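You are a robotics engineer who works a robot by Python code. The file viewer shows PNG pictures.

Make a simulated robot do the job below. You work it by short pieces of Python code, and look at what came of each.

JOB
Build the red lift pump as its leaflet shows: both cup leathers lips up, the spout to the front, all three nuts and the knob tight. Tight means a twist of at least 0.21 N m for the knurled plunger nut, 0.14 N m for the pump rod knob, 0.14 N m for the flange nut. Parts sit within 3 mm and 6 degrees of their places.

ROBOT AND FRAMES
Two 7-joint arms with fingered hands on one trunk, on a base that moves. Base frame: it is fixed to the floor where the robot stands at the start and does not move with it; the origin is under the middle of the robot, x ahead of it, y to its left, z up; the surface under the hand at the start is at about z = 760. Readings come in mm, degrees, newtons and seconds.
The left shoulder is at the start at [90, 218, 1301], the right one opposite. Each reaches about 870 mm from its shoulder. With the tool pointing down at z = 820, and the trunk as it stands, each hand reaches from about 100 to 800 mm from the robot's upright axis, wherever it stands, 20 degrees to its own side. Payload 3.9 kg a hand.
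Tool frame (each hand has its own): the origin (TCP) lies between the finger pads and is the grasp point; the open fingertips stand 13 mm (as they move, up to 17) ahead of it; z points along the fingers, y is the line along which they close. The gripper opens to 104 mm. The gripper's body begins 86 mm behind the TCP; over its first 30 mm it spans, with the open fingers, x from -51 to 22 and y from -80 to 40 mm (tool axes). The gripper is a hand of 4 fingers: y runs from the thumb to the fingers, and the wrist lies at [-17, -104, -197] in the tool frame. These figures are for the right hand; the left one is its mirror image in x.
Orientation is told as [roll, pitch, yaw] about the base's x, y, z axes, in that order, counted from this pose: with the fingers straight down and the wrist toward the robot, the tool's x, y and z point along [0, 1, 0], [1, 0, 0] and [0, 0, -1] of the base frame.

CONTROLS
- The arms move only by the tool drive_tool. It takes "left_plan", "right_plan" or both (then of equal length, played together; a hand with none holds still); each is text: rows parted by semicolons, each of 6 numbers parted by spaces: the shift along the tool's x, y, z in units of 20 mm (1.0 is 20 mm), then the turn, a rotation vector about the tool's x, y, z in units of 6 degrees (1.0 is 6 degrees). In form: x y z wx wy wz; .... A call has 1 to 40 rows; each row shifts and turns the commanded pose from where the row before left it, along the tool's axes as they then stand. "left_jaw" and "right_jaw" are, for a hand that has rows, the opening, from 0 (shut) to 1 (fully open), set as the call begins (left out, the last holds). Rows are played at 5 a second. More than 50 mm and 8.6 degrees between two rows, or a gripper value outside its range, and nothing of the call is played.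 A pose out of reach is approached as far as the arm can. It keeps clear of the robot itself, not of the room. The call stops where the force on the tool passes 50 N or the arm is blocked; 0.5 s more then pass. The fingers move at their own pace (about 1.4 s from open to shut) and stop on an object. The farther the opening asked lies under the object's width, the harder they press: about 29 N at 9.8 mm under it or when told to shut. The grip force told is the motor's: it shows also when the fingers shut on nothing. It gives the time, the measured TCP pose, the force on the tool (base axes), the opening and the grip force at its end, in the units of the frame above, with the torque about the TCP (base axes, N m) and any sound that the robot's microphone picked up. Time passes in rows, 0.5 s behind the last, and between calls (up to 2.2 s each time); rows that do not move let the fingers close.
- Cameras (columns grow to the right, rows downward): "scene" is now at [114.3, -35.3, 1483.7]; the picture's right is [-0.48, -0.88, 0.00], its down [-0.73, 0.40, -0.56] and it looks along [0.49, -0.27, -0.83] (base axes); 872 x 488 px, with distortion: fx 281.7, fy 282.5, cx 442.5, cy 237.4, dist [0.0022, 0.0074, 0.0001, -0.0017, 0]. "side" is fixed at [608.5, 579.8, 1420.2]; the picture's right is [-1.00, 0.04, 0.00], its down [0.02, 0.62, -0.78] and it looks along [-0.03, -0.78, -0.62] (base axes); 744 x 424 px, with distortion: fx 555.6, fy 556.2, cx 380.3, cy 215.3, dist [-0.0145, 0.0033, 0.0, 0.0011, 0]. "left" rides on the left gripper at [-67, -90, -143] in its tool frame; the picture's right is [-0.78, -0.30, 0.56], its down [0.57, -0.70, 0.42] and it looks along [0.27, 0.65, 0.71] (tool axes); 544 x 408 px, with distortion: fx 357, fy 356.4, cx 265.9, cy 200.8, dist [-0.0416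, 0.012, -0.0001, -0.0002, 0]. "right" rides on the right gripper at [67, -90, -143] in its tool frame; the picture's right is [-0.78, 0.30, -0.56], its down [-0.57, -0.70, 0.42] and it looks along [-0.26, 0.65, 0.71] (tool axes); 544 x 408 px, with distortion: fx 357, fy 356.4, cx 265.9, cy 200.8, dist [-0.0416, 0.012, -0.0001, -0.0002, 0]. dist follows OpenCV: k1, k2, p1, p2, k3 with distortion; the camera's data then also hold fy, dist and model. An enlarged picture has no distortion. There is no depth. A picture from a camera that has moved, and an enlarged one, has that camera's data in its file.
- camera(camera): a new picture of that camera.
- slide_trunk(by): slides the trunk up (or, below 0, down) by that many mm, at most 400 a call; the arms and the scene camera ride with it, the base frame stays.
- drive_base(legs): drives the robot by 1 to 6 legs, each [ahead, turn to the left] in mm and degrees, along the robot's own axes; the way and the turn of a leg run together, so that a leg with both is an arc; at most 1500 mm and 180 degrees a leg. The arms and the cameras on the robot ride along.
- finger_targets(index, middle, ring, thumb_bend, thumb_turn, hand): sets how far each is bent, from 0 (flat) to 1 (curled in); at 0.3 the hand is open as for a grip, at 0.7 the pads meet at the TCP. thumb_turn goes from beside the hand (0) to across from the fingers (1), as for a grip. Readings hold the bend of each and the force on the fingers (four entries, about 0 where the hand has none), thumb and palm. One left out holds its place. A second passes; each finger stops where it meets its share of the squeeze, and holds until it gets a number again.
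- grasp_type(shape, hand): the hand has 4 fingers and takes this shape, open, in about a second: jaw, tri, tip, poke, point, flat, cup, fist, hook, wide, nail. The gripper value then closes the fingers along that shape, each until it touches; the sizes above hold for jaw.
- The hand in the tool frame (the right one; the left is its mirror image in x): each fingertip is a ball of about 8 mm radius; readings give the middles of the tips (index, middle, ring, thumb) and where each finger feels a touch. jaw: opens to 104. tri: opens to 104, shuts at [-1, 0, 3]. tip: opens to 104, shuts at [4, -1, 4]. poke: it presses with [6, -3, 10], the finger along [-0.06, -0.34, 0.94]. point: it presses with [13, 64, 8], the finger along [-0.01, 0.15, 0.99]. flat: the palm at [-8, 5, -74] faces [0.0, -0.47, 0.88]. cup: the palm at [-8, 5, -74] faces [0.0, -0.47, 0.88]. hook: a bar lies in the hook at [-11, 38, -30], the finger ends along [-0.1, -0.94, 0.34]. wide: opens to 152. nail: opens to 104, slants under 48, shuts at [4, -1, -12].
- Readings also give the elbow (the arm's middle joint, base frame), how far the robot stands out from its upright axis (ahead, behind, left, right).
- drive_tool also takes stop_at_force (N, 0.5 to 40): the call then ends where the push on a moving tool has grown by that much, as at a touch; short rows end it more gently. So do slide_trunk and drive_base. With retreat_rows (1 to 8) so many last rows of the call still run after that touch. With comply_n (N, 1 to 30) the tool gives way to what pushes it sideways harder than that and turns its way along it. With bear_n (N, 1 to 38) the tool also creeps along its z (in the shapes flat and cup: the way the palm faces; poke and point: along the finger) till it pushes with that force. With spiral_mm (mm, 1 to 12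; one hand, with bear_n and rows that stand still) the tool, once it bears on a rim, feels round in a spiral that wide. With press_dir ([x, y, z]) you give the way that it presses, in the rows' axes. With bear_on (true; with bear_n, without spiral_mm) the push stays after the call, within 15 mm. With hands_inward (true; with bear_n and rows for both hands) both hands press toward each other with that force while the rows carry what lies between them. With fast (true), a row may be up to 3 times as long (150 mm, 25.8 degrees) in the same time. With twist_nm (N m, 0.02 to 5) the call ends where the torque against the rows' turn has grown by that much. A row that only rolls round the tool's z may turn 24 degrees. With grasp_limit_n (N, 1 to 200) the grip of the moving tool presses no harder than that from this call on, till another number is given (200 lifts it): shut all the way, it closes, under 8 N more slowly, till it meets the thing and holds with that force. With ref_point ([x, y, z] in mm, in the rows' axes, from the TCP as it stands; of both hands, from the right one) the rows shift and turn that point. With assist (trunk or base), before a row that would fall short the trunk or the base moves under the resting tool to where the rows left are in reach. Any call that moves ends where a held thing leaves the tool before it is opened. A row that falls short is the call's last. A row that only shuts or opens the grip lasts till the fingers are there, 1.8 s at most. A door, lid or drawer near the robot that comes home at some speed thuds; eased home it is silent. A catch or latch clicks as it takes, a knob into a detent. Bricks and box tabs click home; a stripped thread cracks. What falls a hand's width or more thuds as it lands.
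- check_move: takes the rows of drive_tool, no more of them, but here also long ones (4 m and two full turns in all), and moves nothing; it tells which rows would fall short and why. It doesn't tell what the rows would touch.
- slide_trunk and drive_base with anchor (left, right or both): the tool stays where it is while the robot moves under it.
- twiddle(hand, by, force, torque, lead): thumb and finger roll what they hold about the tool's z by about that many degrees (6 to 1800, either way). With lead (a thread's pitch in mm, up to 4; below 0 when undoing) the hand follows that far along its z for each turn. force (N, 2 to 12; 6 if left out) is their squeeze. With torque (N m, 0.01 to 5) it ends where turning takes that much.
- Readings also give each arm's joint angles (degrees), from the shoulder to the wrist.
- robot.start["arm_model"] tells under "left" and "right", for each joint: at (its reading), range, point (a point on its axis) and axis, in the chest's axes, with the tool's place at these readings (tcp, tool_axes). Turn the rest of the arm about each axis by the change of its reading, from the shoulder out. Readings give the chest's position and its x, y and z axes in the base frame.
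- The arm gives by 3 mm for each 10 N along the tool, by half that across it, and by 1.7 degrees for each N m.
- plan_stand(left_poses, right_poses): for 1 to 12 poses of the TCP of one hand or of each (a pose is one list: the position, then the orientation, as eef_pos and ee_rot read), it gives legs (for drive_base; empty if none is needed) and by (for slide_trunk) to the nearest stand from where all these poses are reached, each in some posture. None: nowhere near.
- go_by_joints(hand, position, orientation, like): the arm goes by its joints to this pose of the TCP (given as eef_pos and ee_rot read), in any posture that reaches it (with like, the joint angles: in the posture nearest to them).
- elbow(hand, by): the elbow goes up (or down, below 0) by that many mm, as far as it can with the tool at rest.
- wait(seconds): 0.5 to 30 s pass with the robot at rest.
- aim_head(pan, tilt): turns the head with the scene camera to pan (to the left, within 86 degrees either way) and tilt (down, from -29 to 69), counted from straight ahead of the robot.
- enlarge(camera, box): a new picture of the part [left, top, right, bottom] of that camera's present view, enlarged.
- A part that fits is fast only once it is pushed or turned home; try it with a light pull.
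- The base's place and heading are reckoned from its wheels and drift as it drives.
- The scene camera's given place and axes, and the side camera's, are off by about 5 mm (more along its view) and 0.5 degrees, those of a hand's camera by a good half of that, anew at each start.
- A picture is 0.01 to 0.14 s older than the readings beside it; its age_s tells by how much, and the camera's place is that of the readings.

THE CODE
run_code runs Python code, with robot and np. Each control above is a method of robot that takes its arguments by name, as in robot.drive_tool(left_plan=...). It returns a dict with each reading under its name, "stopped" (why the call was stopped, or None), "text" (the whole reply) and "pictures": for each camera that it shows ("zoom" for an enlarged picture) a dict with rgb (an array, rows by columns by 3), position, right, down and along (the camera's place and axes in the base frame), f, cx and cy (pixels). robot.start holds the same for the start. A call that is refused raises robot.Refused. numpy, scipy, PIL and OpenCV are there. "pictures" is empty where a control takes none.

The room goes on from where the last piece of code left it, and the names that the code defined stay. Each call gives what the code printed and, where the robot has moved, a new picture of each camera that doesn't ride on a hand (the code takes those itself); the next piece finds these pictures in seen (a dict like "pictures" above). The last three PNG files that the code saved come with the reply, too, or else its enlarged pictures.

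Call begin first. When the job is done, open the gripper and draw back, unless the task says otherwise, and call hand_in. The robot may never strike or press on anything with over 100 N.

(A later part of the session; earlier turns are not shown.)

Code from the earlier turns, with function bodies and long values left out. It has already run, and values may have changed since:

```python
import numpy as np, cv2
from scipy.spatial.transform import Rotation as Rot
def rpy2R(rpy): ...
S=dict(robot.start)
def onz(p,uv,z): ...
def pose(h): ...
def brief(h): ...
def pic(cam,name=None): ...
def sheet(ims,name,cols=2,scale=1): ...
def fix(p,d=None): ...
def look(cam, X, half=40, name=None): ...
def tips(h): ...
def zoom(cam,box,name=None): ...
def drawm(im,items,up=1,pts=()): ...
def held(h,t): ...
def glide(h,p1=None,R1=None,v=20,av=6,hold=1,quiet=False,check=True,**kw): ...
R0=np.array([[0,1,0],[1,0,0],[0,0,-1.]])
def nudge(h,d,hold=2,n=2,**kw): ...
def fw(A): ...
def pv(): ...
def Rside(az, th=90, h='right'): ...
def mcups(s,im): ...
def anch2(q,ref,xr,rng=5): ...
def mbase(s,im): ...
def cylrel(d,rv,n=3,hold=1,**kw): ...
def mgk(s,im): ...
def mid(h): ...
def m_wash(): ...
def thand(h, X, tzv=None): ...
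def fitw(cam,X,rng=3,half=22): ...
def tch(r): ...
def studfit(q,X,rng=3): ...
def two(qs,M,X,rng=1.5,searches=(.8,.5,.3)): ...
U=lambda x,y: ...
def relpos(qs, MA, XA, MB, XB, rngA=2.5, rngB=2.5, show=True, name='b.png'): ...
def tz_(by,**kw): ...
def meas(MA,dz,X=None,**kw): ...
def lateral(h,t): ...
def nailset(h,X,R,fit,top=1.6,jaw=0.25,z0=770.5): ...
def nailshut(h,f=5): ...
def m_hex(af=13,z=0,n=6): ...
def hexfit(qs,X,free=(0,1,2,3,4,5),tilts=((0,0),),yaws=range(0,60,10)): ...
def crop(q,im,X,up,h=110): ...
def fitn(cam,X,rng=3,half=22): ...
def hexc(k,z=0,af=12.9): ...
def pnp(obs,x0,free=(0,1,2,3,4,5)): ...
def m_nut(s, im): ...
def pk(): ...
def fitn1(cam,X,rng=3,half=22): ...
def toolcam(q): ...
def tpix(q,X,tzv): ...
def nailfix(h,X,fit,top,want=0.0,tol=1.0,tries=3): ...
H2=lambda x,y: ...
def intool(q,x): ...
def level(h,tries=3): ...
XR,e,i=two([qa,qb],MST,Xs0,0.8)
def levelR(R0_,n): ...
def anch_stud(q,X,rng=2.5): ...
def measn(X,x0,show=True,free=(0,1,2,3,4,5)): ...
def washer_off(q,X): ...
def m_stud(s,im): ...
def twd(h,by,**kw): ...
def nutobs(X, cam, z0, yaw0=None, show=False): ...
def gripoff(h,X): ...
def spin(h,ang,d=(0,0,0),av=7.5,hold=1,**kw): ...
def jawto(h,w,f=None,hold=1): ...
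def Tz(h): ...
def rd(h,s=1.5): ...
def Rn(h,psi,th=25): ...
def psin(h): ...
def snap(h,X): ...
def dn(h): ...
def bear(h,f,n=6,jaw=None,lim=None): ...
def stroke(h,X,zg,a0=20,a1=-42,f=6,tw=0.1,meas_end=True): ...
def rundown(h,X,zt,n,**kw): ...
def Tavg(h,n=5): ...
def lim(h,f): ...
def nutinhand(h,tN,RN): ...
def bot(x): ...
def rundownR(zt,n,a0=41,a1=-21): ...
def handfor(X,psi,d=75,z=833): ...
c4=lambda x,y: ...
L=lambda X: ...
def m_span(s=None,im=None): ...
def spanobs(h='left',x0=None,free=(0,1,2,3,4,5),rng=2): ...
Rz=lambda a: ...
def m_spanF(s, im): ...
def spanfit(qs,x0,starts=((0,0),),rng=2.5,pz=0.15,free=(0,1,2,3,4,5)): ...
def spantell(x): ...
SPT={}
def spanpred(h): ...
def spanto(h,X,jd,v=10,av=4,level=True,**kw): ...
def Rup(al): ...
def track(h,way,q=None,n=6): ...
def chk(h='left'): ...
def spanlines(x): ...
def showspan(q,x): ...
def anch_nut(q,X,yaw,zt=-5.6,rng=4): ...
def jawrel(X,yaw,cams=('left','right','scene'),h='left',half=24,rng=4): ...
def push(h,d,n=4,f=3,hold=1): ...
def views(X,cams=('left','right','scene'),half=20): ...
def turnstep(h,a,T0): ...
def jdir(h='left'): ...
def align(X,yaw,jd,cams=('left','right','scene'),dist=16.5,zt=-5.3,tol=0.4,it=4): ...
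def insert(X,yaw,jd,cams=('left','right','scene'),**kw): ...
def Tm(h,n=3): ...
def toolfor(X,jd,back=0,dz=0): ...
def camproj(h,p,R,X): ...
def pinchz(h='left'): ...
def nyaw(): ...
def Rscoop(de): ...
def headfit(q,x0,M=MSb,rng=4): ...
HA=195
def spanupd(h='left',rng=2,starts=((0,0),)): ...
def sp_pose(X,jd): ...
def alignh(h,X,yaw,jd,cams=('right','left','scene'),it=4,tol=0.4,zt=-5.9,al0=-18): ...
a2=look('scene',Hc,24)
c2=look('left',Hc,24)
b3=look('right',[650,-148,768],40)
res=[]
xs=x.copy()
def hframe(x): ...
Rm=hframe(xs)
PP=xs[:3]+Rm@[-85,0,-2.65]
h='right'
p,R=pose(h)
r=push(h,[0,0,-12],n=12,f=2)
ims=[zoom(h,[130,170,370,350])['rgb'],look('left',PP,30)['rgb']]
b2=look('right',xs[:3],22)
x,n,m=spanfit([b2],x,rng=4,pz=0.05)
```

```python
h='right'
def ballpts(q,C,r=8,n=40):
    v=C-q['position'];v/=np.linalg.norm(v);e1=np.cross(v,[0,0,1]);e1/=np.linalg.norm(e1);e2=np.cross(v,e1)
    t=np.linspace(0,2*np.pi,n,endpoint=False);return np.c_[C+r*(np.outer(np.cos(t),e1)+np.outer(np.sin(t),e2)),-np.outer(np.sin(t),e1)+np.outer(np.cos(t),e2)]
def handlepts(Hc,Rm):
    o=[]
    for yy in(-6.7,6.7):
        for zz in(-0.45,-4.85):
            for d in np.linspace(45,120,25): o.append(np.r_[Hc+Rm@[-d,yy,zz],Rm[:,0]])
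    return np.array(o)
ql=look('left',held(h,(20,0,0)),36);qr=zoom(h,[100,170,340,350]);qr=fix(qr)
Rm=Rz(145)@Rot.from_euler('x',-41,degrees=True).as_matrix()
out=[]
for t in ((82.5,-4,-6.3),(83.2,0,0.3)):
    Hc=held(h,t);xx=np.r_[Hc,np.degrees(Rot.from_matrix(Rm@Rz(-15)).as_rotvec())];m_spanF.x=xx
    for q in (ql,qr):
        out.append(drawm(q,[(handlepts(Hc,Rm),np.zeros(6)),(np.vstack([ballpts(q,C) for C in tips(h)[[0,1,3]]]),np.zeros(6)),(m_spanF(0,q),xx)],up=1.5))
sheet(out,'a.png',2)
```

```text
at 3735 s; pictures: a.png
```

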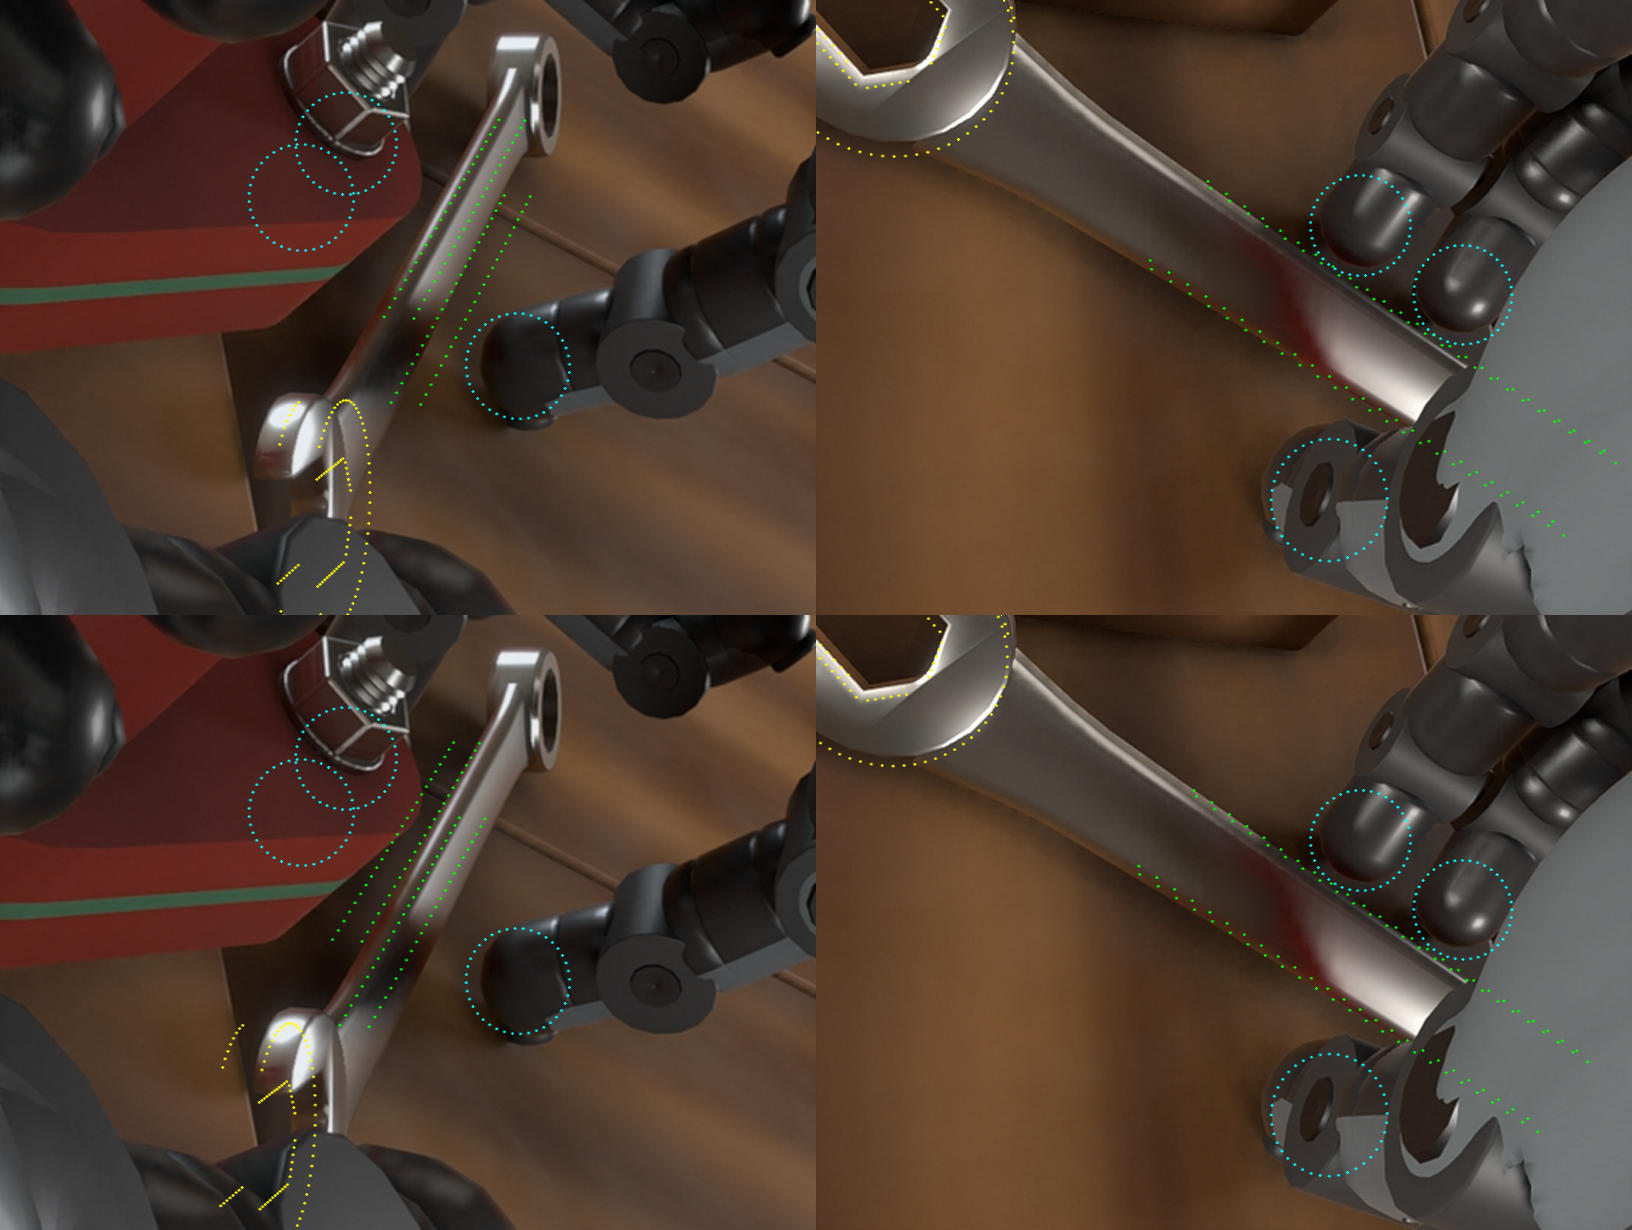

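```python
h='right'
nudge(h,[0,0,0.8]);brief(h);print(tch(S))
ims=[]
for w in (0.15,0.10,0.06):
    jawto(h,w,4,hold=3);print(w,S['right_gripper_width'],S['right_fingertips'],tch(S),S['right_finger forces'])
    ims+= [look('left',held(h,(20,0,0)),36)['rgb'],zoom(h,[70,150,310,330])['rgb']]
sheet(ims[0::2]+ims[1::2],'a.png',3)
```

```text
right p [ 666.8 -158.4  772.4] rpy [-0.2  0.  55.1] F [0.5 0.1 0.3] T [ 0.    0.   -0.02] w 26.6 gf 0.0 ff [0.0, 0.0, 0.1, 0.0, 0.6, 0.0] stop: None
['right_touch: [-, -, -, [4.5, -24.9, 13.6]]']
0.15 15.5 [[8.0, 14.7, 4.4], [-11.2, 14.8, 3.9], [-30.0, -7.2, -54.0], [0.0, -15.8, 2.9]] ['right_touch: [-, -, -, [3.8, -18.9, 13.4]]'] [0.0, 0.0, 0.1, 0.0, 0.3, 0.0]
0.1 11.3 [[7.5, 11.7, 4.1], [-10.4, 13.1, 3.0], [-30.8, -6.3, -60.4], [0.5, -10.7, 3.0]] ['right_touch: [-, [-11.2, 5.6, 0.9], -, [-0.3, -3.6, 5.6]]'] [0.3, 0.8, 0.1, 0.0, 1.6, 0.1]
0.06 7.5 [[7.0, 10.4, 3.1], [-11.6, 10.9, 3.3], [-30.8, -6.3, -60.4], [0.9, -9.7, 1.7]] ['right_touch: [[8.3, 3.9, 1.3], [-11.1, 4.9, 0.3], -, [0.7, -1.9, 5.0]]'] [0.3, 0.5, 0.0, 0.1, 1.4, 0.1]
at 3740 s; pictures: scene, side, a.png
```

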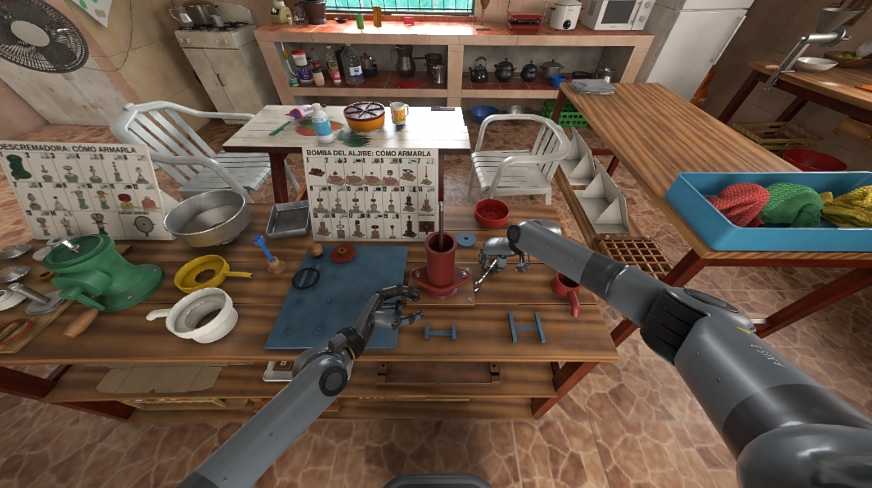

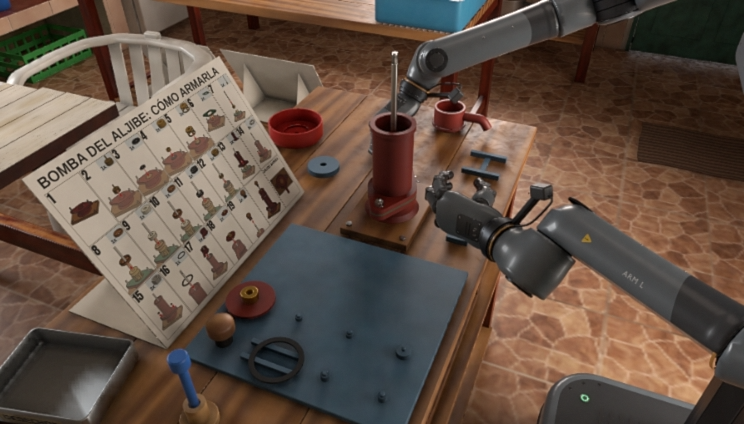

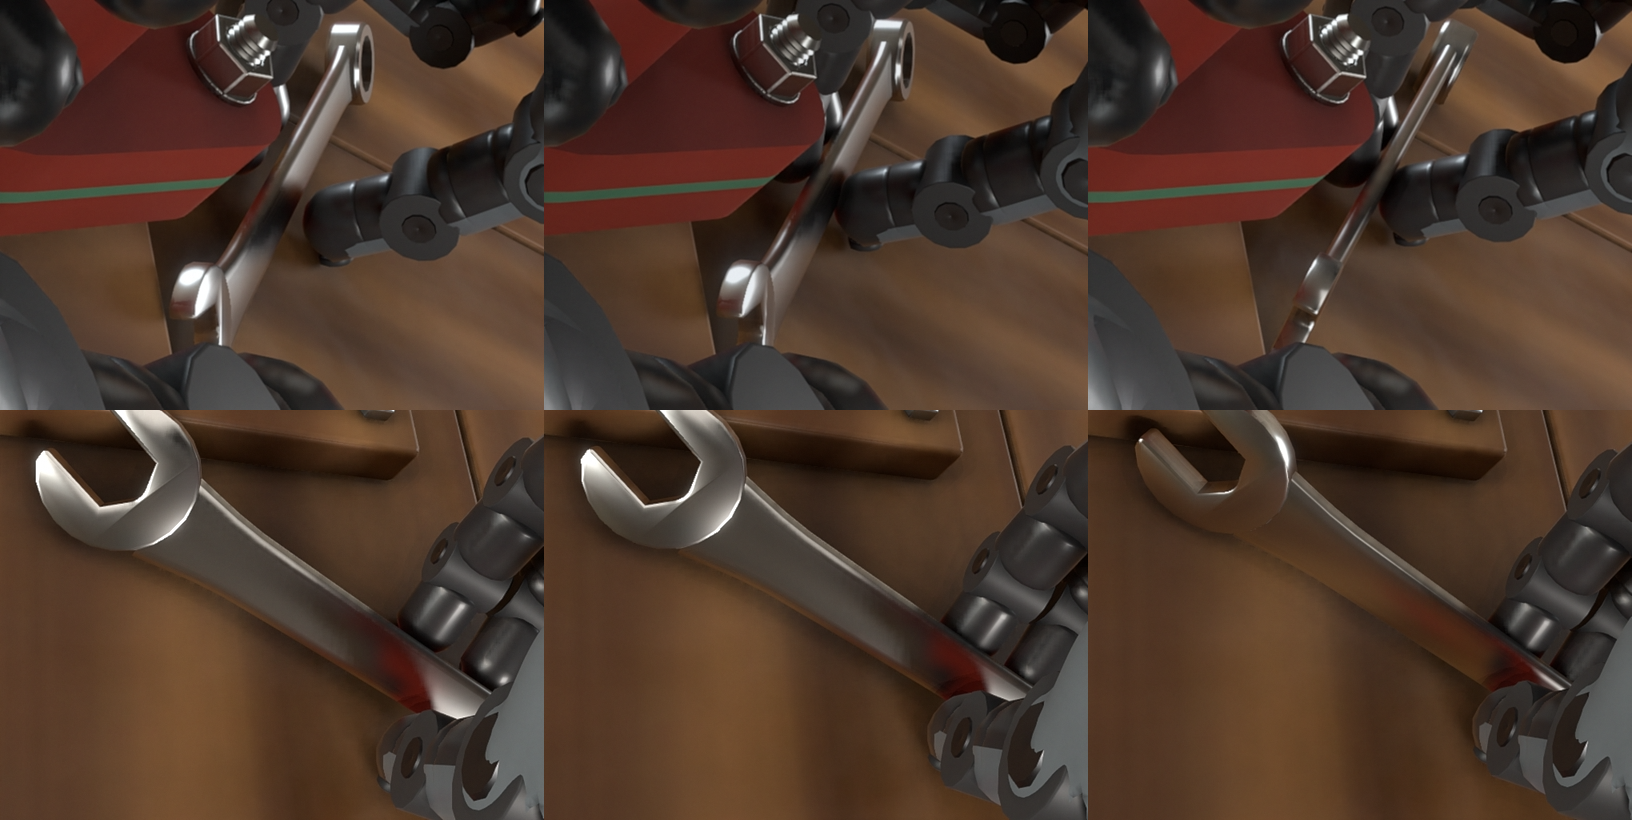

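```python
h='right';ims=[]
for w,f in ((0.02,4),(0.0,8)):
    jawto(h,w,f,hold=4);print(w,S['right_gripper_width'],S['right_fingertips'],tch(S),S['right_finger forces'])
    ims+= [look('left',held(h,(20,0,0)),36)['rgb'],zoom(h,[50,120,290,300])['rgb']]
brief(h)
p,R=pose(h)
# model frame in the tool: handle along +x, blank face toward the thumb (-y)
Rh=np.c_[[1,0,0],[0,0,1],[0,-1,0]].astype(float)
SPT[h]=(np.array([83,-2.6,-2.5]),Rh@Rz(-15))
ims.append(spanupd(h,rng=4));print(SPT[h])
sheet(ims,'a.png',3)
```

```text
0.02 5.4 [[7.6, 10.2, 4.2], [-11.0, 10.3, 2.6], [-30.8, -6.3, -60.4], [-0.6, -9.9, 2.8]] ['right_touch: [[7.8, 2.5, 1.9], [-11.2, 3.4, 2.1], -, [-0.1, -1.9, 3.6]]'] [0.6, 0.8, 0.0, 0.1, 1.7, 0.0]
0.0 3.3 [[8.3, 9.1, 2.9], [-10.0, 9.1, 3.6], [-29.8, -4.9, -64.2], [-0.1, -7.3, 2.4]] ['right_touch: [[7.8, 3.4, 2.9], [-10.9, 2.8, 2.3], -, [0.1, -1.8, 3.0]]'] [3.1, 3.3, 0.0, 0.1, 6.5, 0.0]
right p [ 666.9 -158.1  772.2] rpy [-0.2  0.  55.1] F [ 0.8 -0.3  0.2] T [ 0.01 -0.02  0.03] w 3.3 gf 7.7 ff [3.1, 3.3, 0.0, 0.1, 6.5, 0.0] stop: None
  in tool [82.7  4.8  2.3] 63 0.09  head [ 602.5 -105.1  769.5] jaw dir 137.4 ring end up 14.2 roll 75.4
(array([83. , -2.6, -2.5]), array([[ 0.97,  0.26,  0.  ],
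       [ 0.  ,  0.  , -1.  ],
       [-0.26,  0.97,  0.  ]]))
at 3743 s; pictures: scene, side, a.png
```

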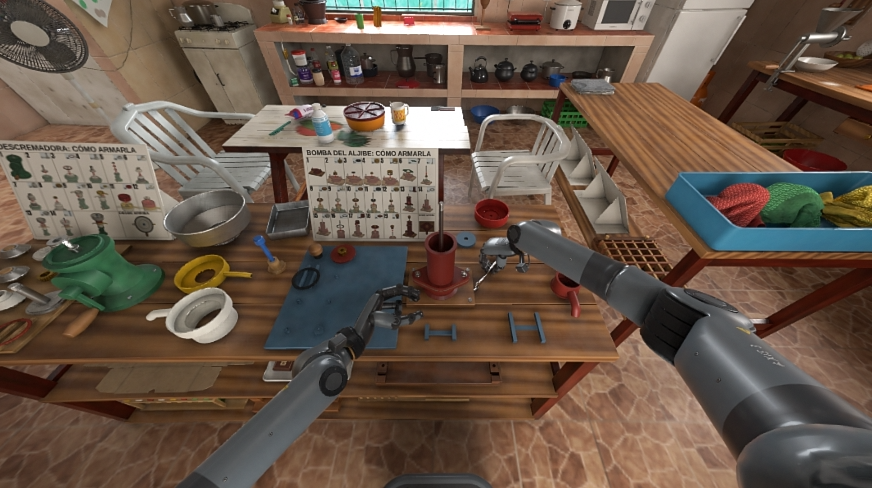

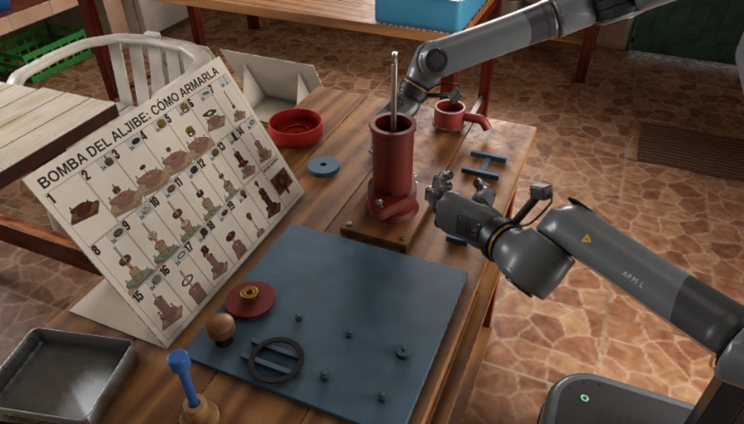

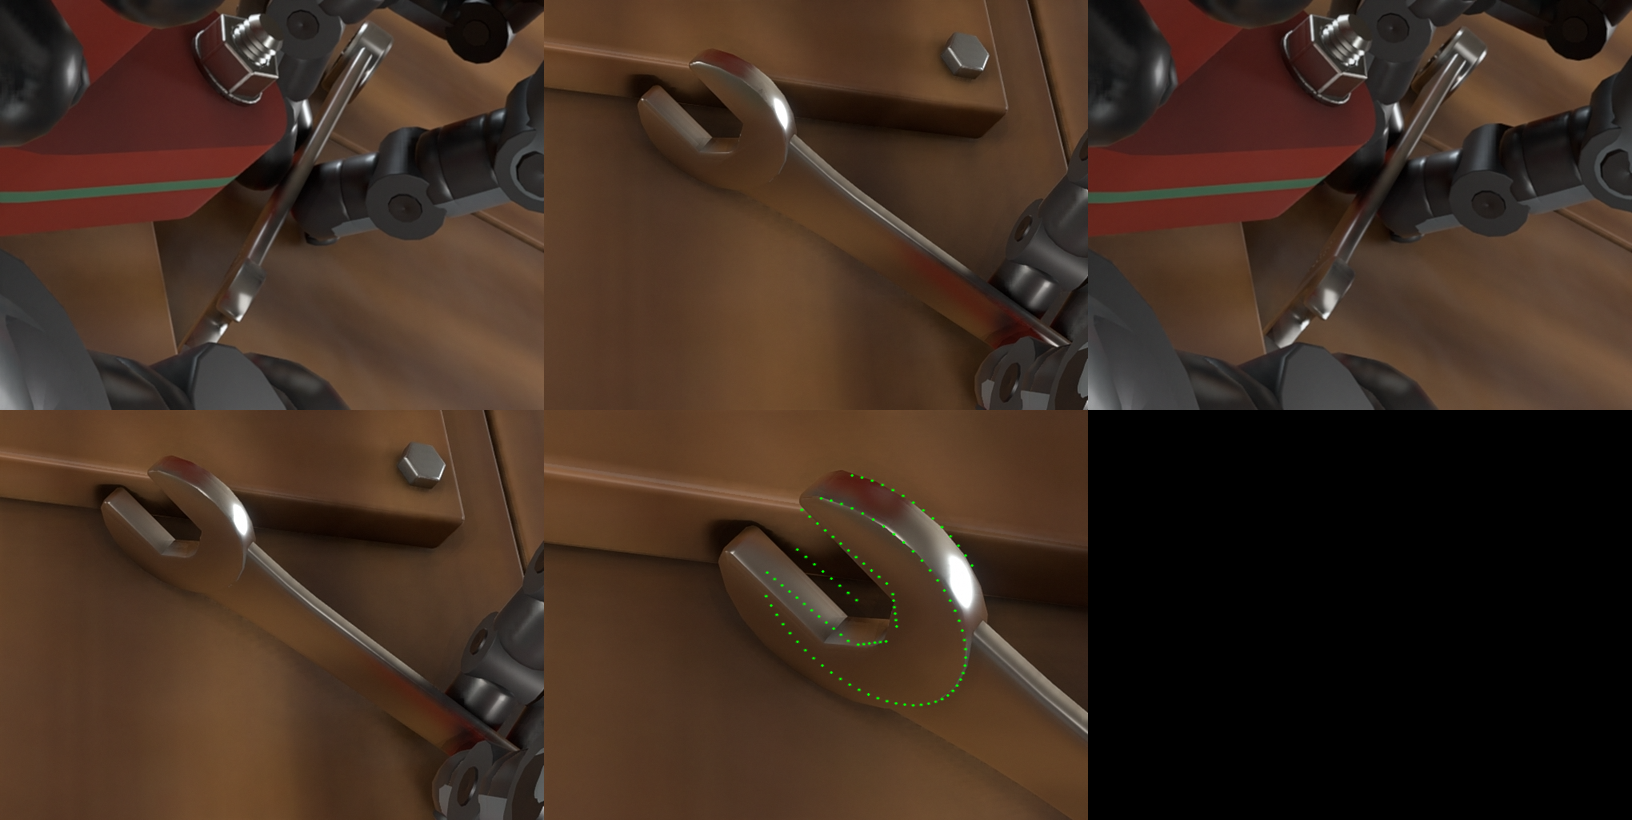

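```python
h='right';ims=[]
nudge(h,np.r_[5*fw(-60)[:2],4],n=3);lim(h,12);print(S['right_gripper_width'],S['right_fingertips'],tch(S),S['right_finger forces'])
def spanmulti(h,t0,Rt0,rng=4,yaws=(0,),rolls=(-8,0,8)):
    qq=look(h,held(h,t0),22);res=[]
    for ro in rolls:
        for yw in yaws:
            Rm=qq['R']@Rot.from_euler('x',ro,degrees=True).as_matrix()@Rt0@Rz(yw)
            x0=np.r_[qq['tcp']+qq['R']@t0,np.degrees(Rot.from_matrix(Rm).as_rotvec())]
            x,n,m=spanfit([qq],x0,rng=rng,pz=0.08);res.append((n,m,x))
    n,m,x=max(res,key=lambda t:t[0]);t=intool(qq,x);print([r[0] for r in res],'head in tool',t[0].round(1),n,m);
    Rh=t[1]@Rz(15 if HA==195 else -15);print('   handle dir',Rh[:,0].round(3),'normal',Rh[:,2].round(3),'handle middle at pinch',(t[0]+Rh@[-abs(t[0][0]),0,-2.65]).round(1))
    return t,n,drawm(qq,[(m_spanF,x)])
t,n,im=spanmulti(h,np.array([83,-2.,-2.5]),SPT[h][1],yaws=(-4,0,4))
sheet([im,look('left',held(h,(20,0,0)),36)['rgb'],zoom(h,[50,120,290,300])['rgb']],'a.png',3)
```

```text
2.1 [[8.1, 9.1, 4.3], [-11.4, 8.5, 3.4], [-29.8, -4.9, -64.2], [1.0, -7.5, 2.1]] ['right_touch: [[7.8, 4.3, 3.1], [-11.1, 3.2, 2.3], -, [0.0, -1.2, 3.4]]'] [5.1, 4.1, 0.0, 0.1, 9.1, 0.0]
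[53, 50, 46, 100, 99, 99, 103, 99, 98] head in tool [83.   1.2 -3.2] 103 0.05
   handle dir [ 1.    0.05 -0.02] normal [ 0.04 -0.99 -0.12] handle middle at pinch [-0.   0.  -1.2]
at 3744 s; pictures: scene, side, a.png
```

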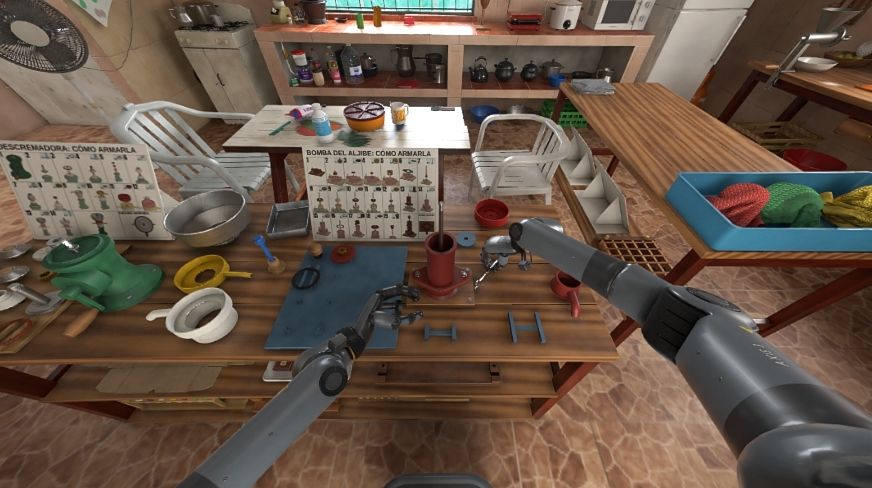

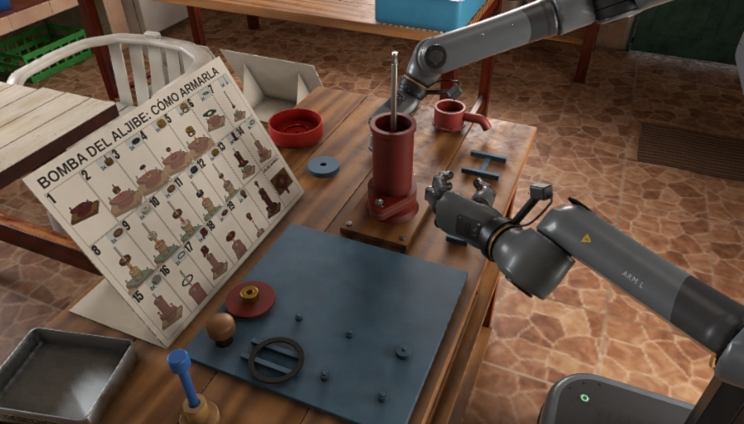

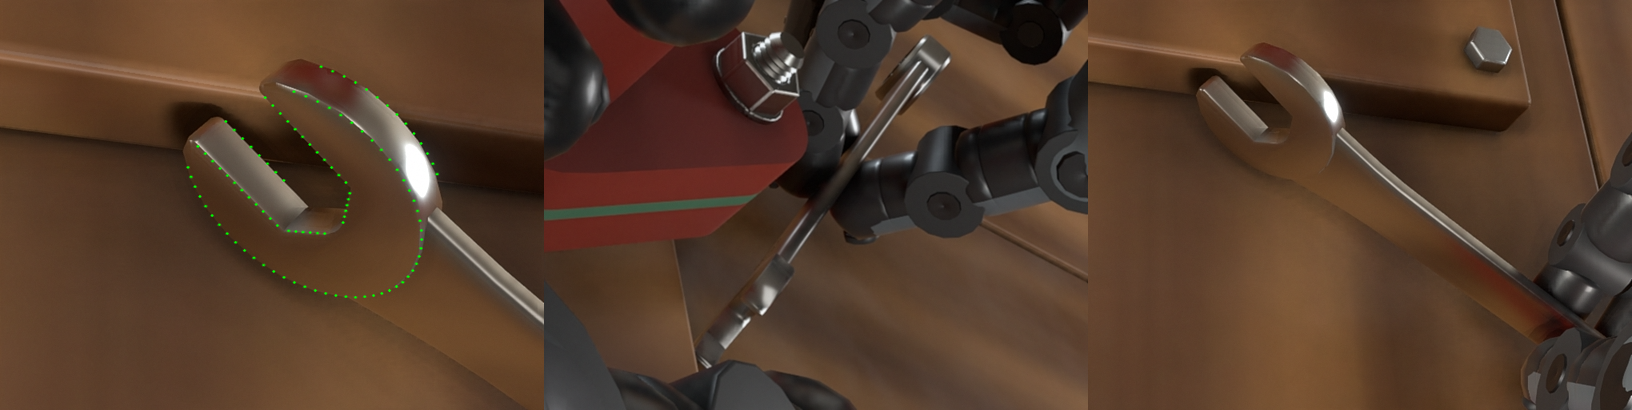

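```python
h='right';SPT[h]=t;ims=[]
def spanchk(h,rng=3,rolls=(0,)):
    t,n,im=spanmulti(h,SPT[h][0],SPT[h][1],rng=rng,rolls=rolls)
    print('   ',S[h+'_finger forces'],tch(S),'w',S[h+'_gripper_width'])
    if n>75: SPT[h]=t
    return im
p,R=pose(h);glide(h,p+[5,-12,25],v=8);ims.append(spanchk(h))
print(S['chest position']);brief('left')
import copy
ch=copy.deepcopy(S['chest position'])
way=[(np.array([520,-200,880.]),rpy2R([0,0,40])),(np.array([480,-200,910.]),Rside(85,80,'right')),(np.array([490,-180,890.]),Rup(100))]
print('present trunk');track(h,way)
S['chest position']=[ch[0],ch[1],1165];print('low trunk');track(h,way+[(np.array([500,-80,832.]),Rup(100)),(np.array([530,-35,832.]),Rup(70)),(np.array([540,-120,832.]),Rup(130))]);S['chest position']=ch
sheet(ims,'a.png',1)
```

```text
right p [ 673.9 -175.5  802.5] rpy [-0.2  0.  55.1] F [-0.1 -0.2 -1.5] T [0.01 0.   0.  ] w 1.4 gf 11.9 ff [5.0, 4.3, 0.0, 0.0, 9.5, 0.0] stop: None
[98] head in tool [83.1  3.5 -3.2] 98 0.04
   handle dir [ 1.    0.08 -0.02] normal [ 0.08 -0.99 -0.14] handle middle at pinch [ 0.1 -0.4 -1.3]
    [5.0, 4.3, 0.0, 0.0, 9.5, 0.0] ['right_touch: [[8.0, 4.5, 3.5], [-10.9, 2.2, 3.4], -, [0.3, -1.4, 3.5]]'] w 1.4
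[0.3, 0.5, 1255.0]
left p [463.9  49.7 905.9] rpy [-80.   -0.2  12. ] F [-0.2 -0.1 -0.4] T [-0.01 -0.01  0.02] w 30.7 gf 0.2 ff [0.0, 0.0, 0.0, 0.1, 0.0, 0.0] stop: None
present trunk
    0.5 [ 39.  59. -60.  96.  70. -37.  -6.] 0.0 48 [ 244. -436. 1147.]
    1.0 [ 28.  73. -55. 119.  52. -37.  19.] 0.0 25 [ 181. -482. 1177.]
    0.5 [ 16.  78. -42. 112. 118. -20.  -9.] 0.0 32 [ 141. -496. 1185.]
    1.0 [ -9.  58. -16. 102. 152. -31. -22.] 0.0 12 [  60. -463. 1093.]
    0.5 [ 28.  81. -59. 106. 146. -27.  36.] 0.0 18 [ 166. -495. 1210.]
    1.0 [ 49.  70. -75.  88. 143. -59.  77.] 0.0 21 [ 241. -460. 1206.]
low trunk
    0.5 [ 44.  67. -56. 106.  75. -44.  -2.] 0.0 38 [ 241. -455. 1099.]
    1.0 [ 35.  83. -52. 127.  65. -42.  19.] 0.0 17 [ 179. -494. 1144.]
    0.5 [ 19.  90. -37. 122. 122. -20.  -0.] 0.0 22 [ 133. -507. 1162.]
    1.0 [-12.  73. -10. 115. 163. -24. -18.] 0.0 1 [  61. -497. 1072.]
    0.5 [ 33.  93. -55. 117. 148. -27.  46.] 0.0 16 [ 148. -504. 1181.]
    1.0 [ 50.  80. -66. 100. 143. -62.  87.] 0.0 21 [ 214. -480. 1156.]
    0.5 [ 51.  73. -69. 100. 138. -56.  90.] 0.0 26 [ 237. -465. 1133.]
    1.0 [ 52.  65. -72.  98. 134. -51.  93.] 0.0 30 [ 261. -443. 1109.]
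    0.5 [ 53.  68. -77. 108. 128. -30. 109.] 0.0 36 [ 257. -450. 1121.]
    1.0 [  80.   64. -113.  116.  114.    4.  143.] 0.0 28 [ 305. -413. 1190.]
    0.5 [ 50.  59. -66.  89. 131. -56.  94.] 0.0 33 [ 274. -425. 1089.]
    1.0 [ 60.  39. -65.  51. 127. -95.  67.] 0.0 20 [ 336. -336. 1077.]
at 3746 s; pictures: scene, side, a.png
```

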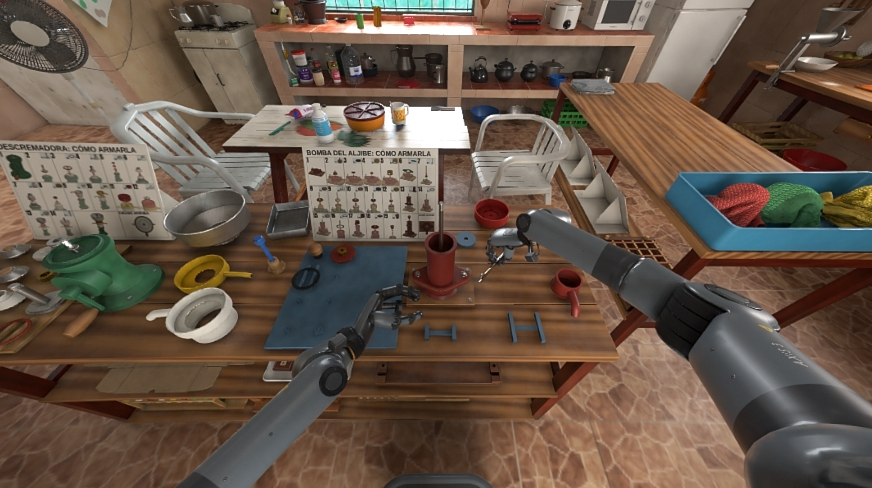

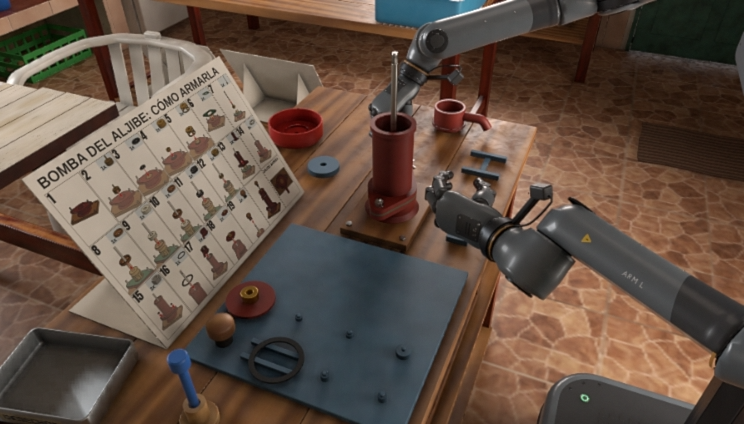

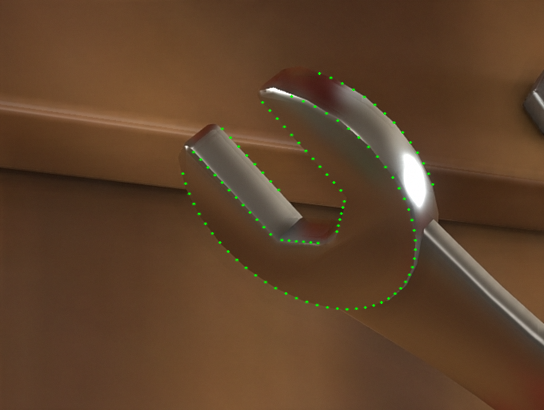

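```python
h='right';t,Rt=SPT[h]
def sp_pose(X,jd,h='right'):
    t,Rt=SPT[h];R1=Rz(jd)@Rt.T;return X-R1@t,R1
def Rpit(psi,th): return Rz(psi)@Rot.from_euler('y',-th,degrees=True).as_matrix()@R0
print(np.abs(Rpit(100,90)-Rup(100)).max())
st=[sp_pose(XR+[0,0,-6.1],j) for j in (22,-8,-25,-40)]
for p,R in st: print(p.round(0),np.degrees(np.arctan2(R[1,2],R[0,2])).round(0),R[:,2].round(2),(p+R@[-17,-104,-197]).round(0))
way=[(np.array([560,-190,840.]),Rpit(65,20)),(np.array([500,-170,850.]),Rpit(90,60)),sp_pose(np.array([565,-110,850.]),-8)]
for zc in (1255,1205,1160):
    S['chest position']=[ch[0],ch[1],zc];print('trunk',zc);track(h,way+st[1:]+st[:1],n=6)
S['chest position']=ch
```

```text
2.0
[ 539. -118.  830.] 128.0 [-0.61  0.78 -0.14] [ 631. -275.  959.]
[524. -77. 830.] 98.0 [-0.14  0.98 -0.14] [ 525. -260.  959.]
[525. -53. 830.] 81.0 [ 0.15  0.98 -0.14] [ 472. -228.  959.]
[532. -32. 830.] 66.0 [ 0.4   0.91 -0.14] [ 435. -188.  959.]
trunk 1255
    0.5 [ 37.  51. -50.  82.  97. -39. -47.] 0.0 62 [ 249. -413. 1118.]
    1.0 [ 23.  58. -39.  93. 111. -39. -64.] 0.0 51 [ 192. -448. 1114.]
    0.5 [ 19.  47. -26.  76. 132. -65. -94.] 0.0 32 [ 185. -418. 1070.]
    1.0 [  25.   35.  -21.   49.  140.  -95. -109.] 0.0 20 [ 225. -366. 1051.]
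    0.5 [ 18.  59. -44.  89. 146. -37. -23.] 0.0 18 [ 168. -454. 1107.]
    1.0 [ 64.  65. -98.  96. 145. -36.  78.] 0.0 19 [ 282. -433. 1231.]
    0.5 [ 64.  60. -97.  90. 144. -36.  80.] 0.0 20 [ 298. -414. 1218.]
    1.0 [ 64.  54. -96.  84. 144. -37.  81.] 0.0 20 [ 313. -394. 1204.]
    0.5 [  67.   55. -100.   91.  144.  -26.   88.] 0.0 20 [ 313. -397. 1215.]
    1.0 [  71.   55. -107.   97.  146.  -13.   96.] 0.0 18 [ 320. -391. 1229.]
    0.5 [  76.   52. -114.  100.  149.   -1.  102.] 0.0 15 [ 333. -375. 1243.]
    1.0 [  81.   48. -119.  102.  156.    9.  105.] 0.0 8 [ 347. -352. 1254.]
    0.5 [ 60.  53. -90.  83. 138. -39.  85.] 0.0 26 [ 307. -395. 1190.]
    1.0 [ 61.  34. -82.  44. 133. -80.  56.] 0.0 31 [ 341. -310. 1154.]
trunk 1205
    0.5 [ 38.  57. -50.  89.  96. -41. -41.] 0.0 55 [ 246. -431. 1092.]
    1.0 [ 25.  64. -39. 100. 111. -39. -58.] 0.0 44 [ 189. -465. 1092.]
    0.5 [ 18.  53. -24.  85. 134. -62. -88.] 0.0 30 [ 176. -439. 1040.]
    1.0 [  21.   41.  -20.   65.  144.  -88. -102.] 0.0 20 [ 200. -396. 1008.]
    0.5 [ 20.  67. -44.  98. 149. -34. -18.] 0.0 15 [ 166. -474. 1092.]
    1.0 [ 69.  71. -98. 103. 142. -37.  85.] 0.0 22 [ 269. -447. 1212.]
    0.5 [ 69.  66. -97.  98. 142. -37.  86.] 0.0 22 [ 288. -430. 1200.]
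    1.0 [ 69.  60. -96.  93. 142. -38.  87.] 0.0 22 [ 305. -411. 1187.]
    0.5 [  72.   61. -101.   99.  141.  -26.   96.] 0.0 23 [ 305. -412. 1200.]
    1.0 [  78.   60. -110.  105.  141.  -12.  105.] 0.0 23 [ 315. -402. 1220.]
    0.5 [  86.   56. -119.  108.  145.    1.  112.] 0.0 19 [ 332. -378. 1241.]
    1.0 [  92.   50. -126.  110.  153.   11.  115.] 0.0 11 [ 349. -346. 1259.]
    0.5 [ 63.  60. -88.  92. 134. -40.  93.] 0.0 30 [ 298. -415. 1167.]
    1.0 [ 64.  43. -80.  58. 133. -79.  63.] 0.0 31 [ 336. -349. 1134.]
trunk 1160
    0.5 [ 40.  61. -48.  94.  96. -43. -36.] 0.0 50 [ 245. -442. 1068.]
    1.0 [ 27.  69. -37. 105. 112. -40. -52.] 0.0 39 [ 188. -476. 1071.]
    0.5 [ 18.  58. -23.  92. 136. -60. -83.] 0.0 28 [ 172. -455. 1015.]
    1.0 [ 19.  46. -18.  74. 147. -84. -97.] 0.0 17 [ 187. -416.  974.]
    0.5 [ 21.  73. -43. 105. 151. -32. -14.] 0.0 13 [ 163. -487. 1078.]
    1.0 [ 71.  77. -94. 109. 139. -40.  91.] 0.0 25 [ 251. -459. 1186.]
    0.5 [ 71.  71. -93. 105. 139. -39.  93.] 0.0 25 [ 273. -444. 1175.]
    1.0 [ 71.  66. -93.  99. 138. -39.  94.] 0.0 26 [ 293. -426. 1163.]
    0.5 [ 75.  67. -98. 106. 135. -27. 104.] 0.0 29 [ 291. -428. 1177.]
    1.0 [  83.   66. -110.  113.  131.  -13.  118.] 0.0 31 [ 301. -416. 1202.]
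    0.5 [  96.   59. -125.  116.  134.    2.  128.] 0.0 22 [ 325. -378. 1239.]
    1.0 [ 104.   49. -133.  117.  145.   14.  130.] 0.0 14 [ 344. -331. 1265.]
    0.5 [ 63.  65. -82.  99. 129. -43. 100.] 0.0 35 [ 285. -431. 1137.]
    1.0 [ 64.  49. -76.  67. 131. -80.  69.] 0.0 33 [ 328. -372. 1108.]
at 3746 s; pictures: none, as the robot has not moved
```

```python
h='right';ims=[]
way=[(np.array([560,-200,850.]),rpy2R([0,0,45])),(np.array([490,-200,880.]),Rside(85,78,'right')),(np.array([490,-175,870.]),sp_pose(XR,-8)[1])]
track(h,way)
glide(h,*way[0],v=14,av=4);ims.append(spanchk(h));print(S['right_joint angles'])
glide(h,*way[1],v=14,av=5);ims.append(spanchk(h));print(S['right_joint angles'])
sheet(ims+[pic('right')['rgb']],'a.png',3)
```

```text
0.5 [ 41.  54. -60.  88.  76. -38. -16.] 0.0 56 [ 259. -417. 1137.]
    1.0 [ 33.  65. -58. 106.  63. -36.   3.] 0.0 38 [ 212. -460. 1156.]
    0.5 [ 18.  69. -41. 102. 117. -26. -16.] 0.0 42 [ 159. -479. 1148.]
    1.0 [ -6.  55. -19.  97. 149. -32. -23.] 0.0 15 [  72. -453. 1079.]
    0.5 [ 32.  79. -66. 106. 143. -19.  36.] 0.0 21 [ 177. -491. 1208.]
    1.0 [ 57.  72. -87.  95. 141. -45.  78.] 0.0 23 [ 249. -459. 1232.]
right p [ 559.9 -199.1  849.1] rpy [ 0.1  0.3 45.1] F [-0.1 -0.3 -0.5] T [-0.01 -0.   -0.03] w 1.4 gf 12.0 ff [5.4, 4.8, 0.0, 0.1, 10.1, 0.0] stop: None
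[101] head in tool [82.8  2.6 -2.2] 101 0.04
   handle dir [ 1.    0.06 -0.01] normal [ 0.06 -0.99 -0.14] handle middle at pinch [-0.   0.4 -1. ]
    [5.4, 4.8, 0.0, 0.1, 10.1, 0.0] ['right_touch: [[7.8, 3.3, 3.4], [-10.7, 2.0, 3.6], -, [0.1, -0.9, 3.1]]'] w 1.4
[33.2, 64.8, -57.5, 105.9, 62.8, -37.1, 2.7]
right p [ 489.4 -199.2  879.8] rpy [78.  -0.1 -5.2] F [ 0.  -0.3  0. ] T [ 0.    0.   -0.03] w 1.3 gf 11.8 ff [5.6, 4.6, 0.1, 0.0, 10.2, 0.0] stop: None
[103] head in tool [82.9  2.1 -4.6] 103 0.06
   handle dir [ 1.    0.06 -0.01] normal [ 0.06 -0.99 -0.14] handle middle at pinch [ 0.  -0.4 -3.3]
    [5.6, 4.6, 0.1, 0.0, 10.2, 0.0] ['right_touch: [[7.8, 3.0, 3.1], [-11.1, 2.4, 3.2], -, [0.4, -1.0, 3.9]]'] w 1.3
[-8.5, 50.0, -14.3, 98.1, 139.7, -33.3, -17.8]
at 3755 s; pictures: scene, side, a.png
```

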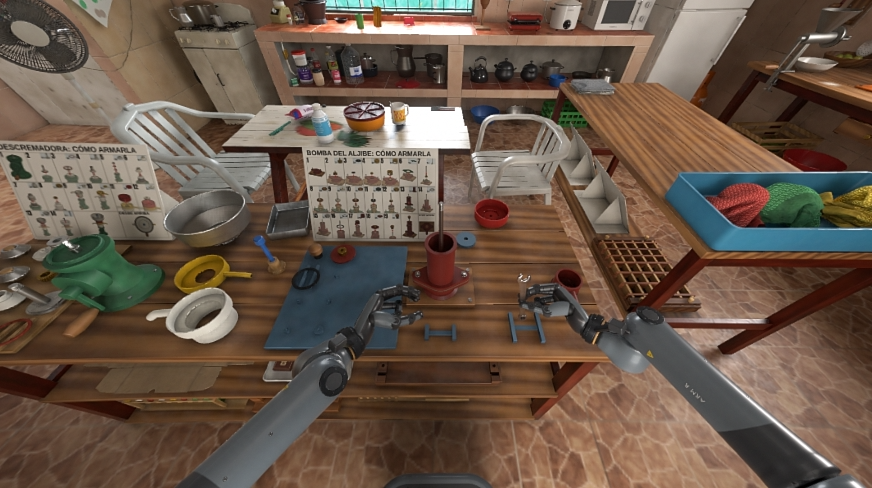

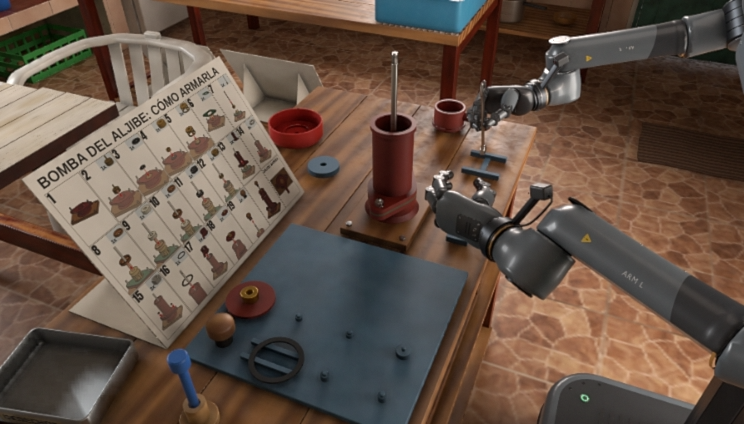

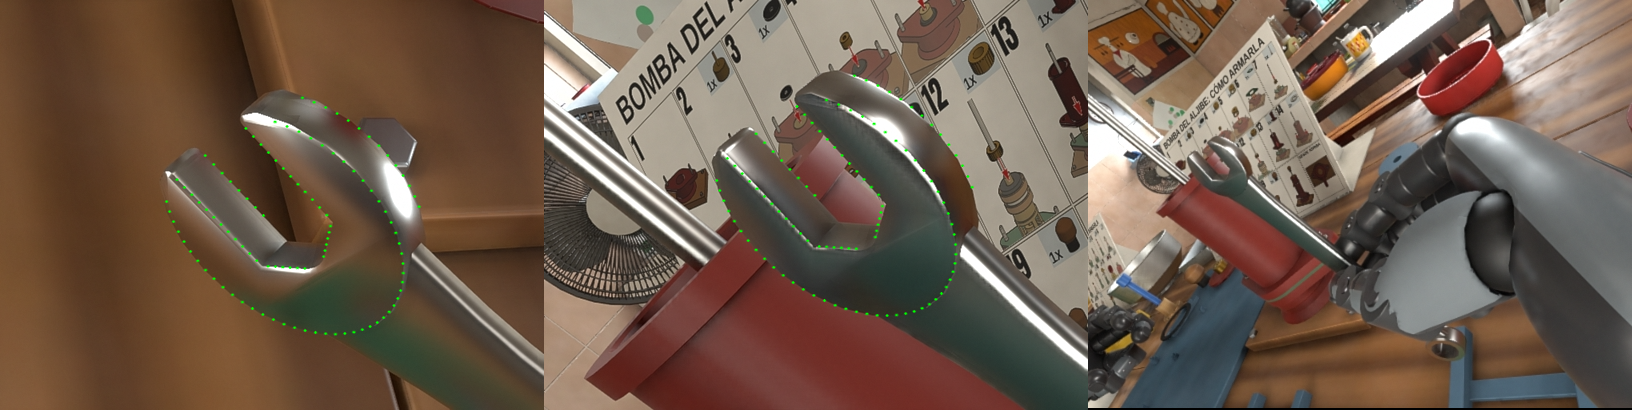

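```python
h='right'
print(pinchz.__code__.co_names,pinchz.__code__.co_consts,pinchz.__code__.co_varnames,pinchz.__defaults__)
def pinchview(h,cams):
    out=[];x=spanpred(h);Rm=hframe(x)
    for c in cams:
        q=look(c,held(h,(12,0,0)),26)
        out.append(drawm(q,[(handlepts(x[:3],Rm),np.zeros(6)),(np.vstack([ballpts(q,C) for C in tips(h)[[0,1,3]]]),np.zeros(6))]))
    return out
sheet(pinchview(h,('right','left','side','scene')),'a.png',2)
```

```text
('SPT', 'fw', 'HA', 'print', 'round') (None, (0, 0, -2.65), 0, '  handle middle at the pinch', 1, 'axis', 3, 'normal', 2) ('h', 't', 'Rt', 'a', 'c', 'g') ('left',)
at 3755 s; pictures: a.png
```

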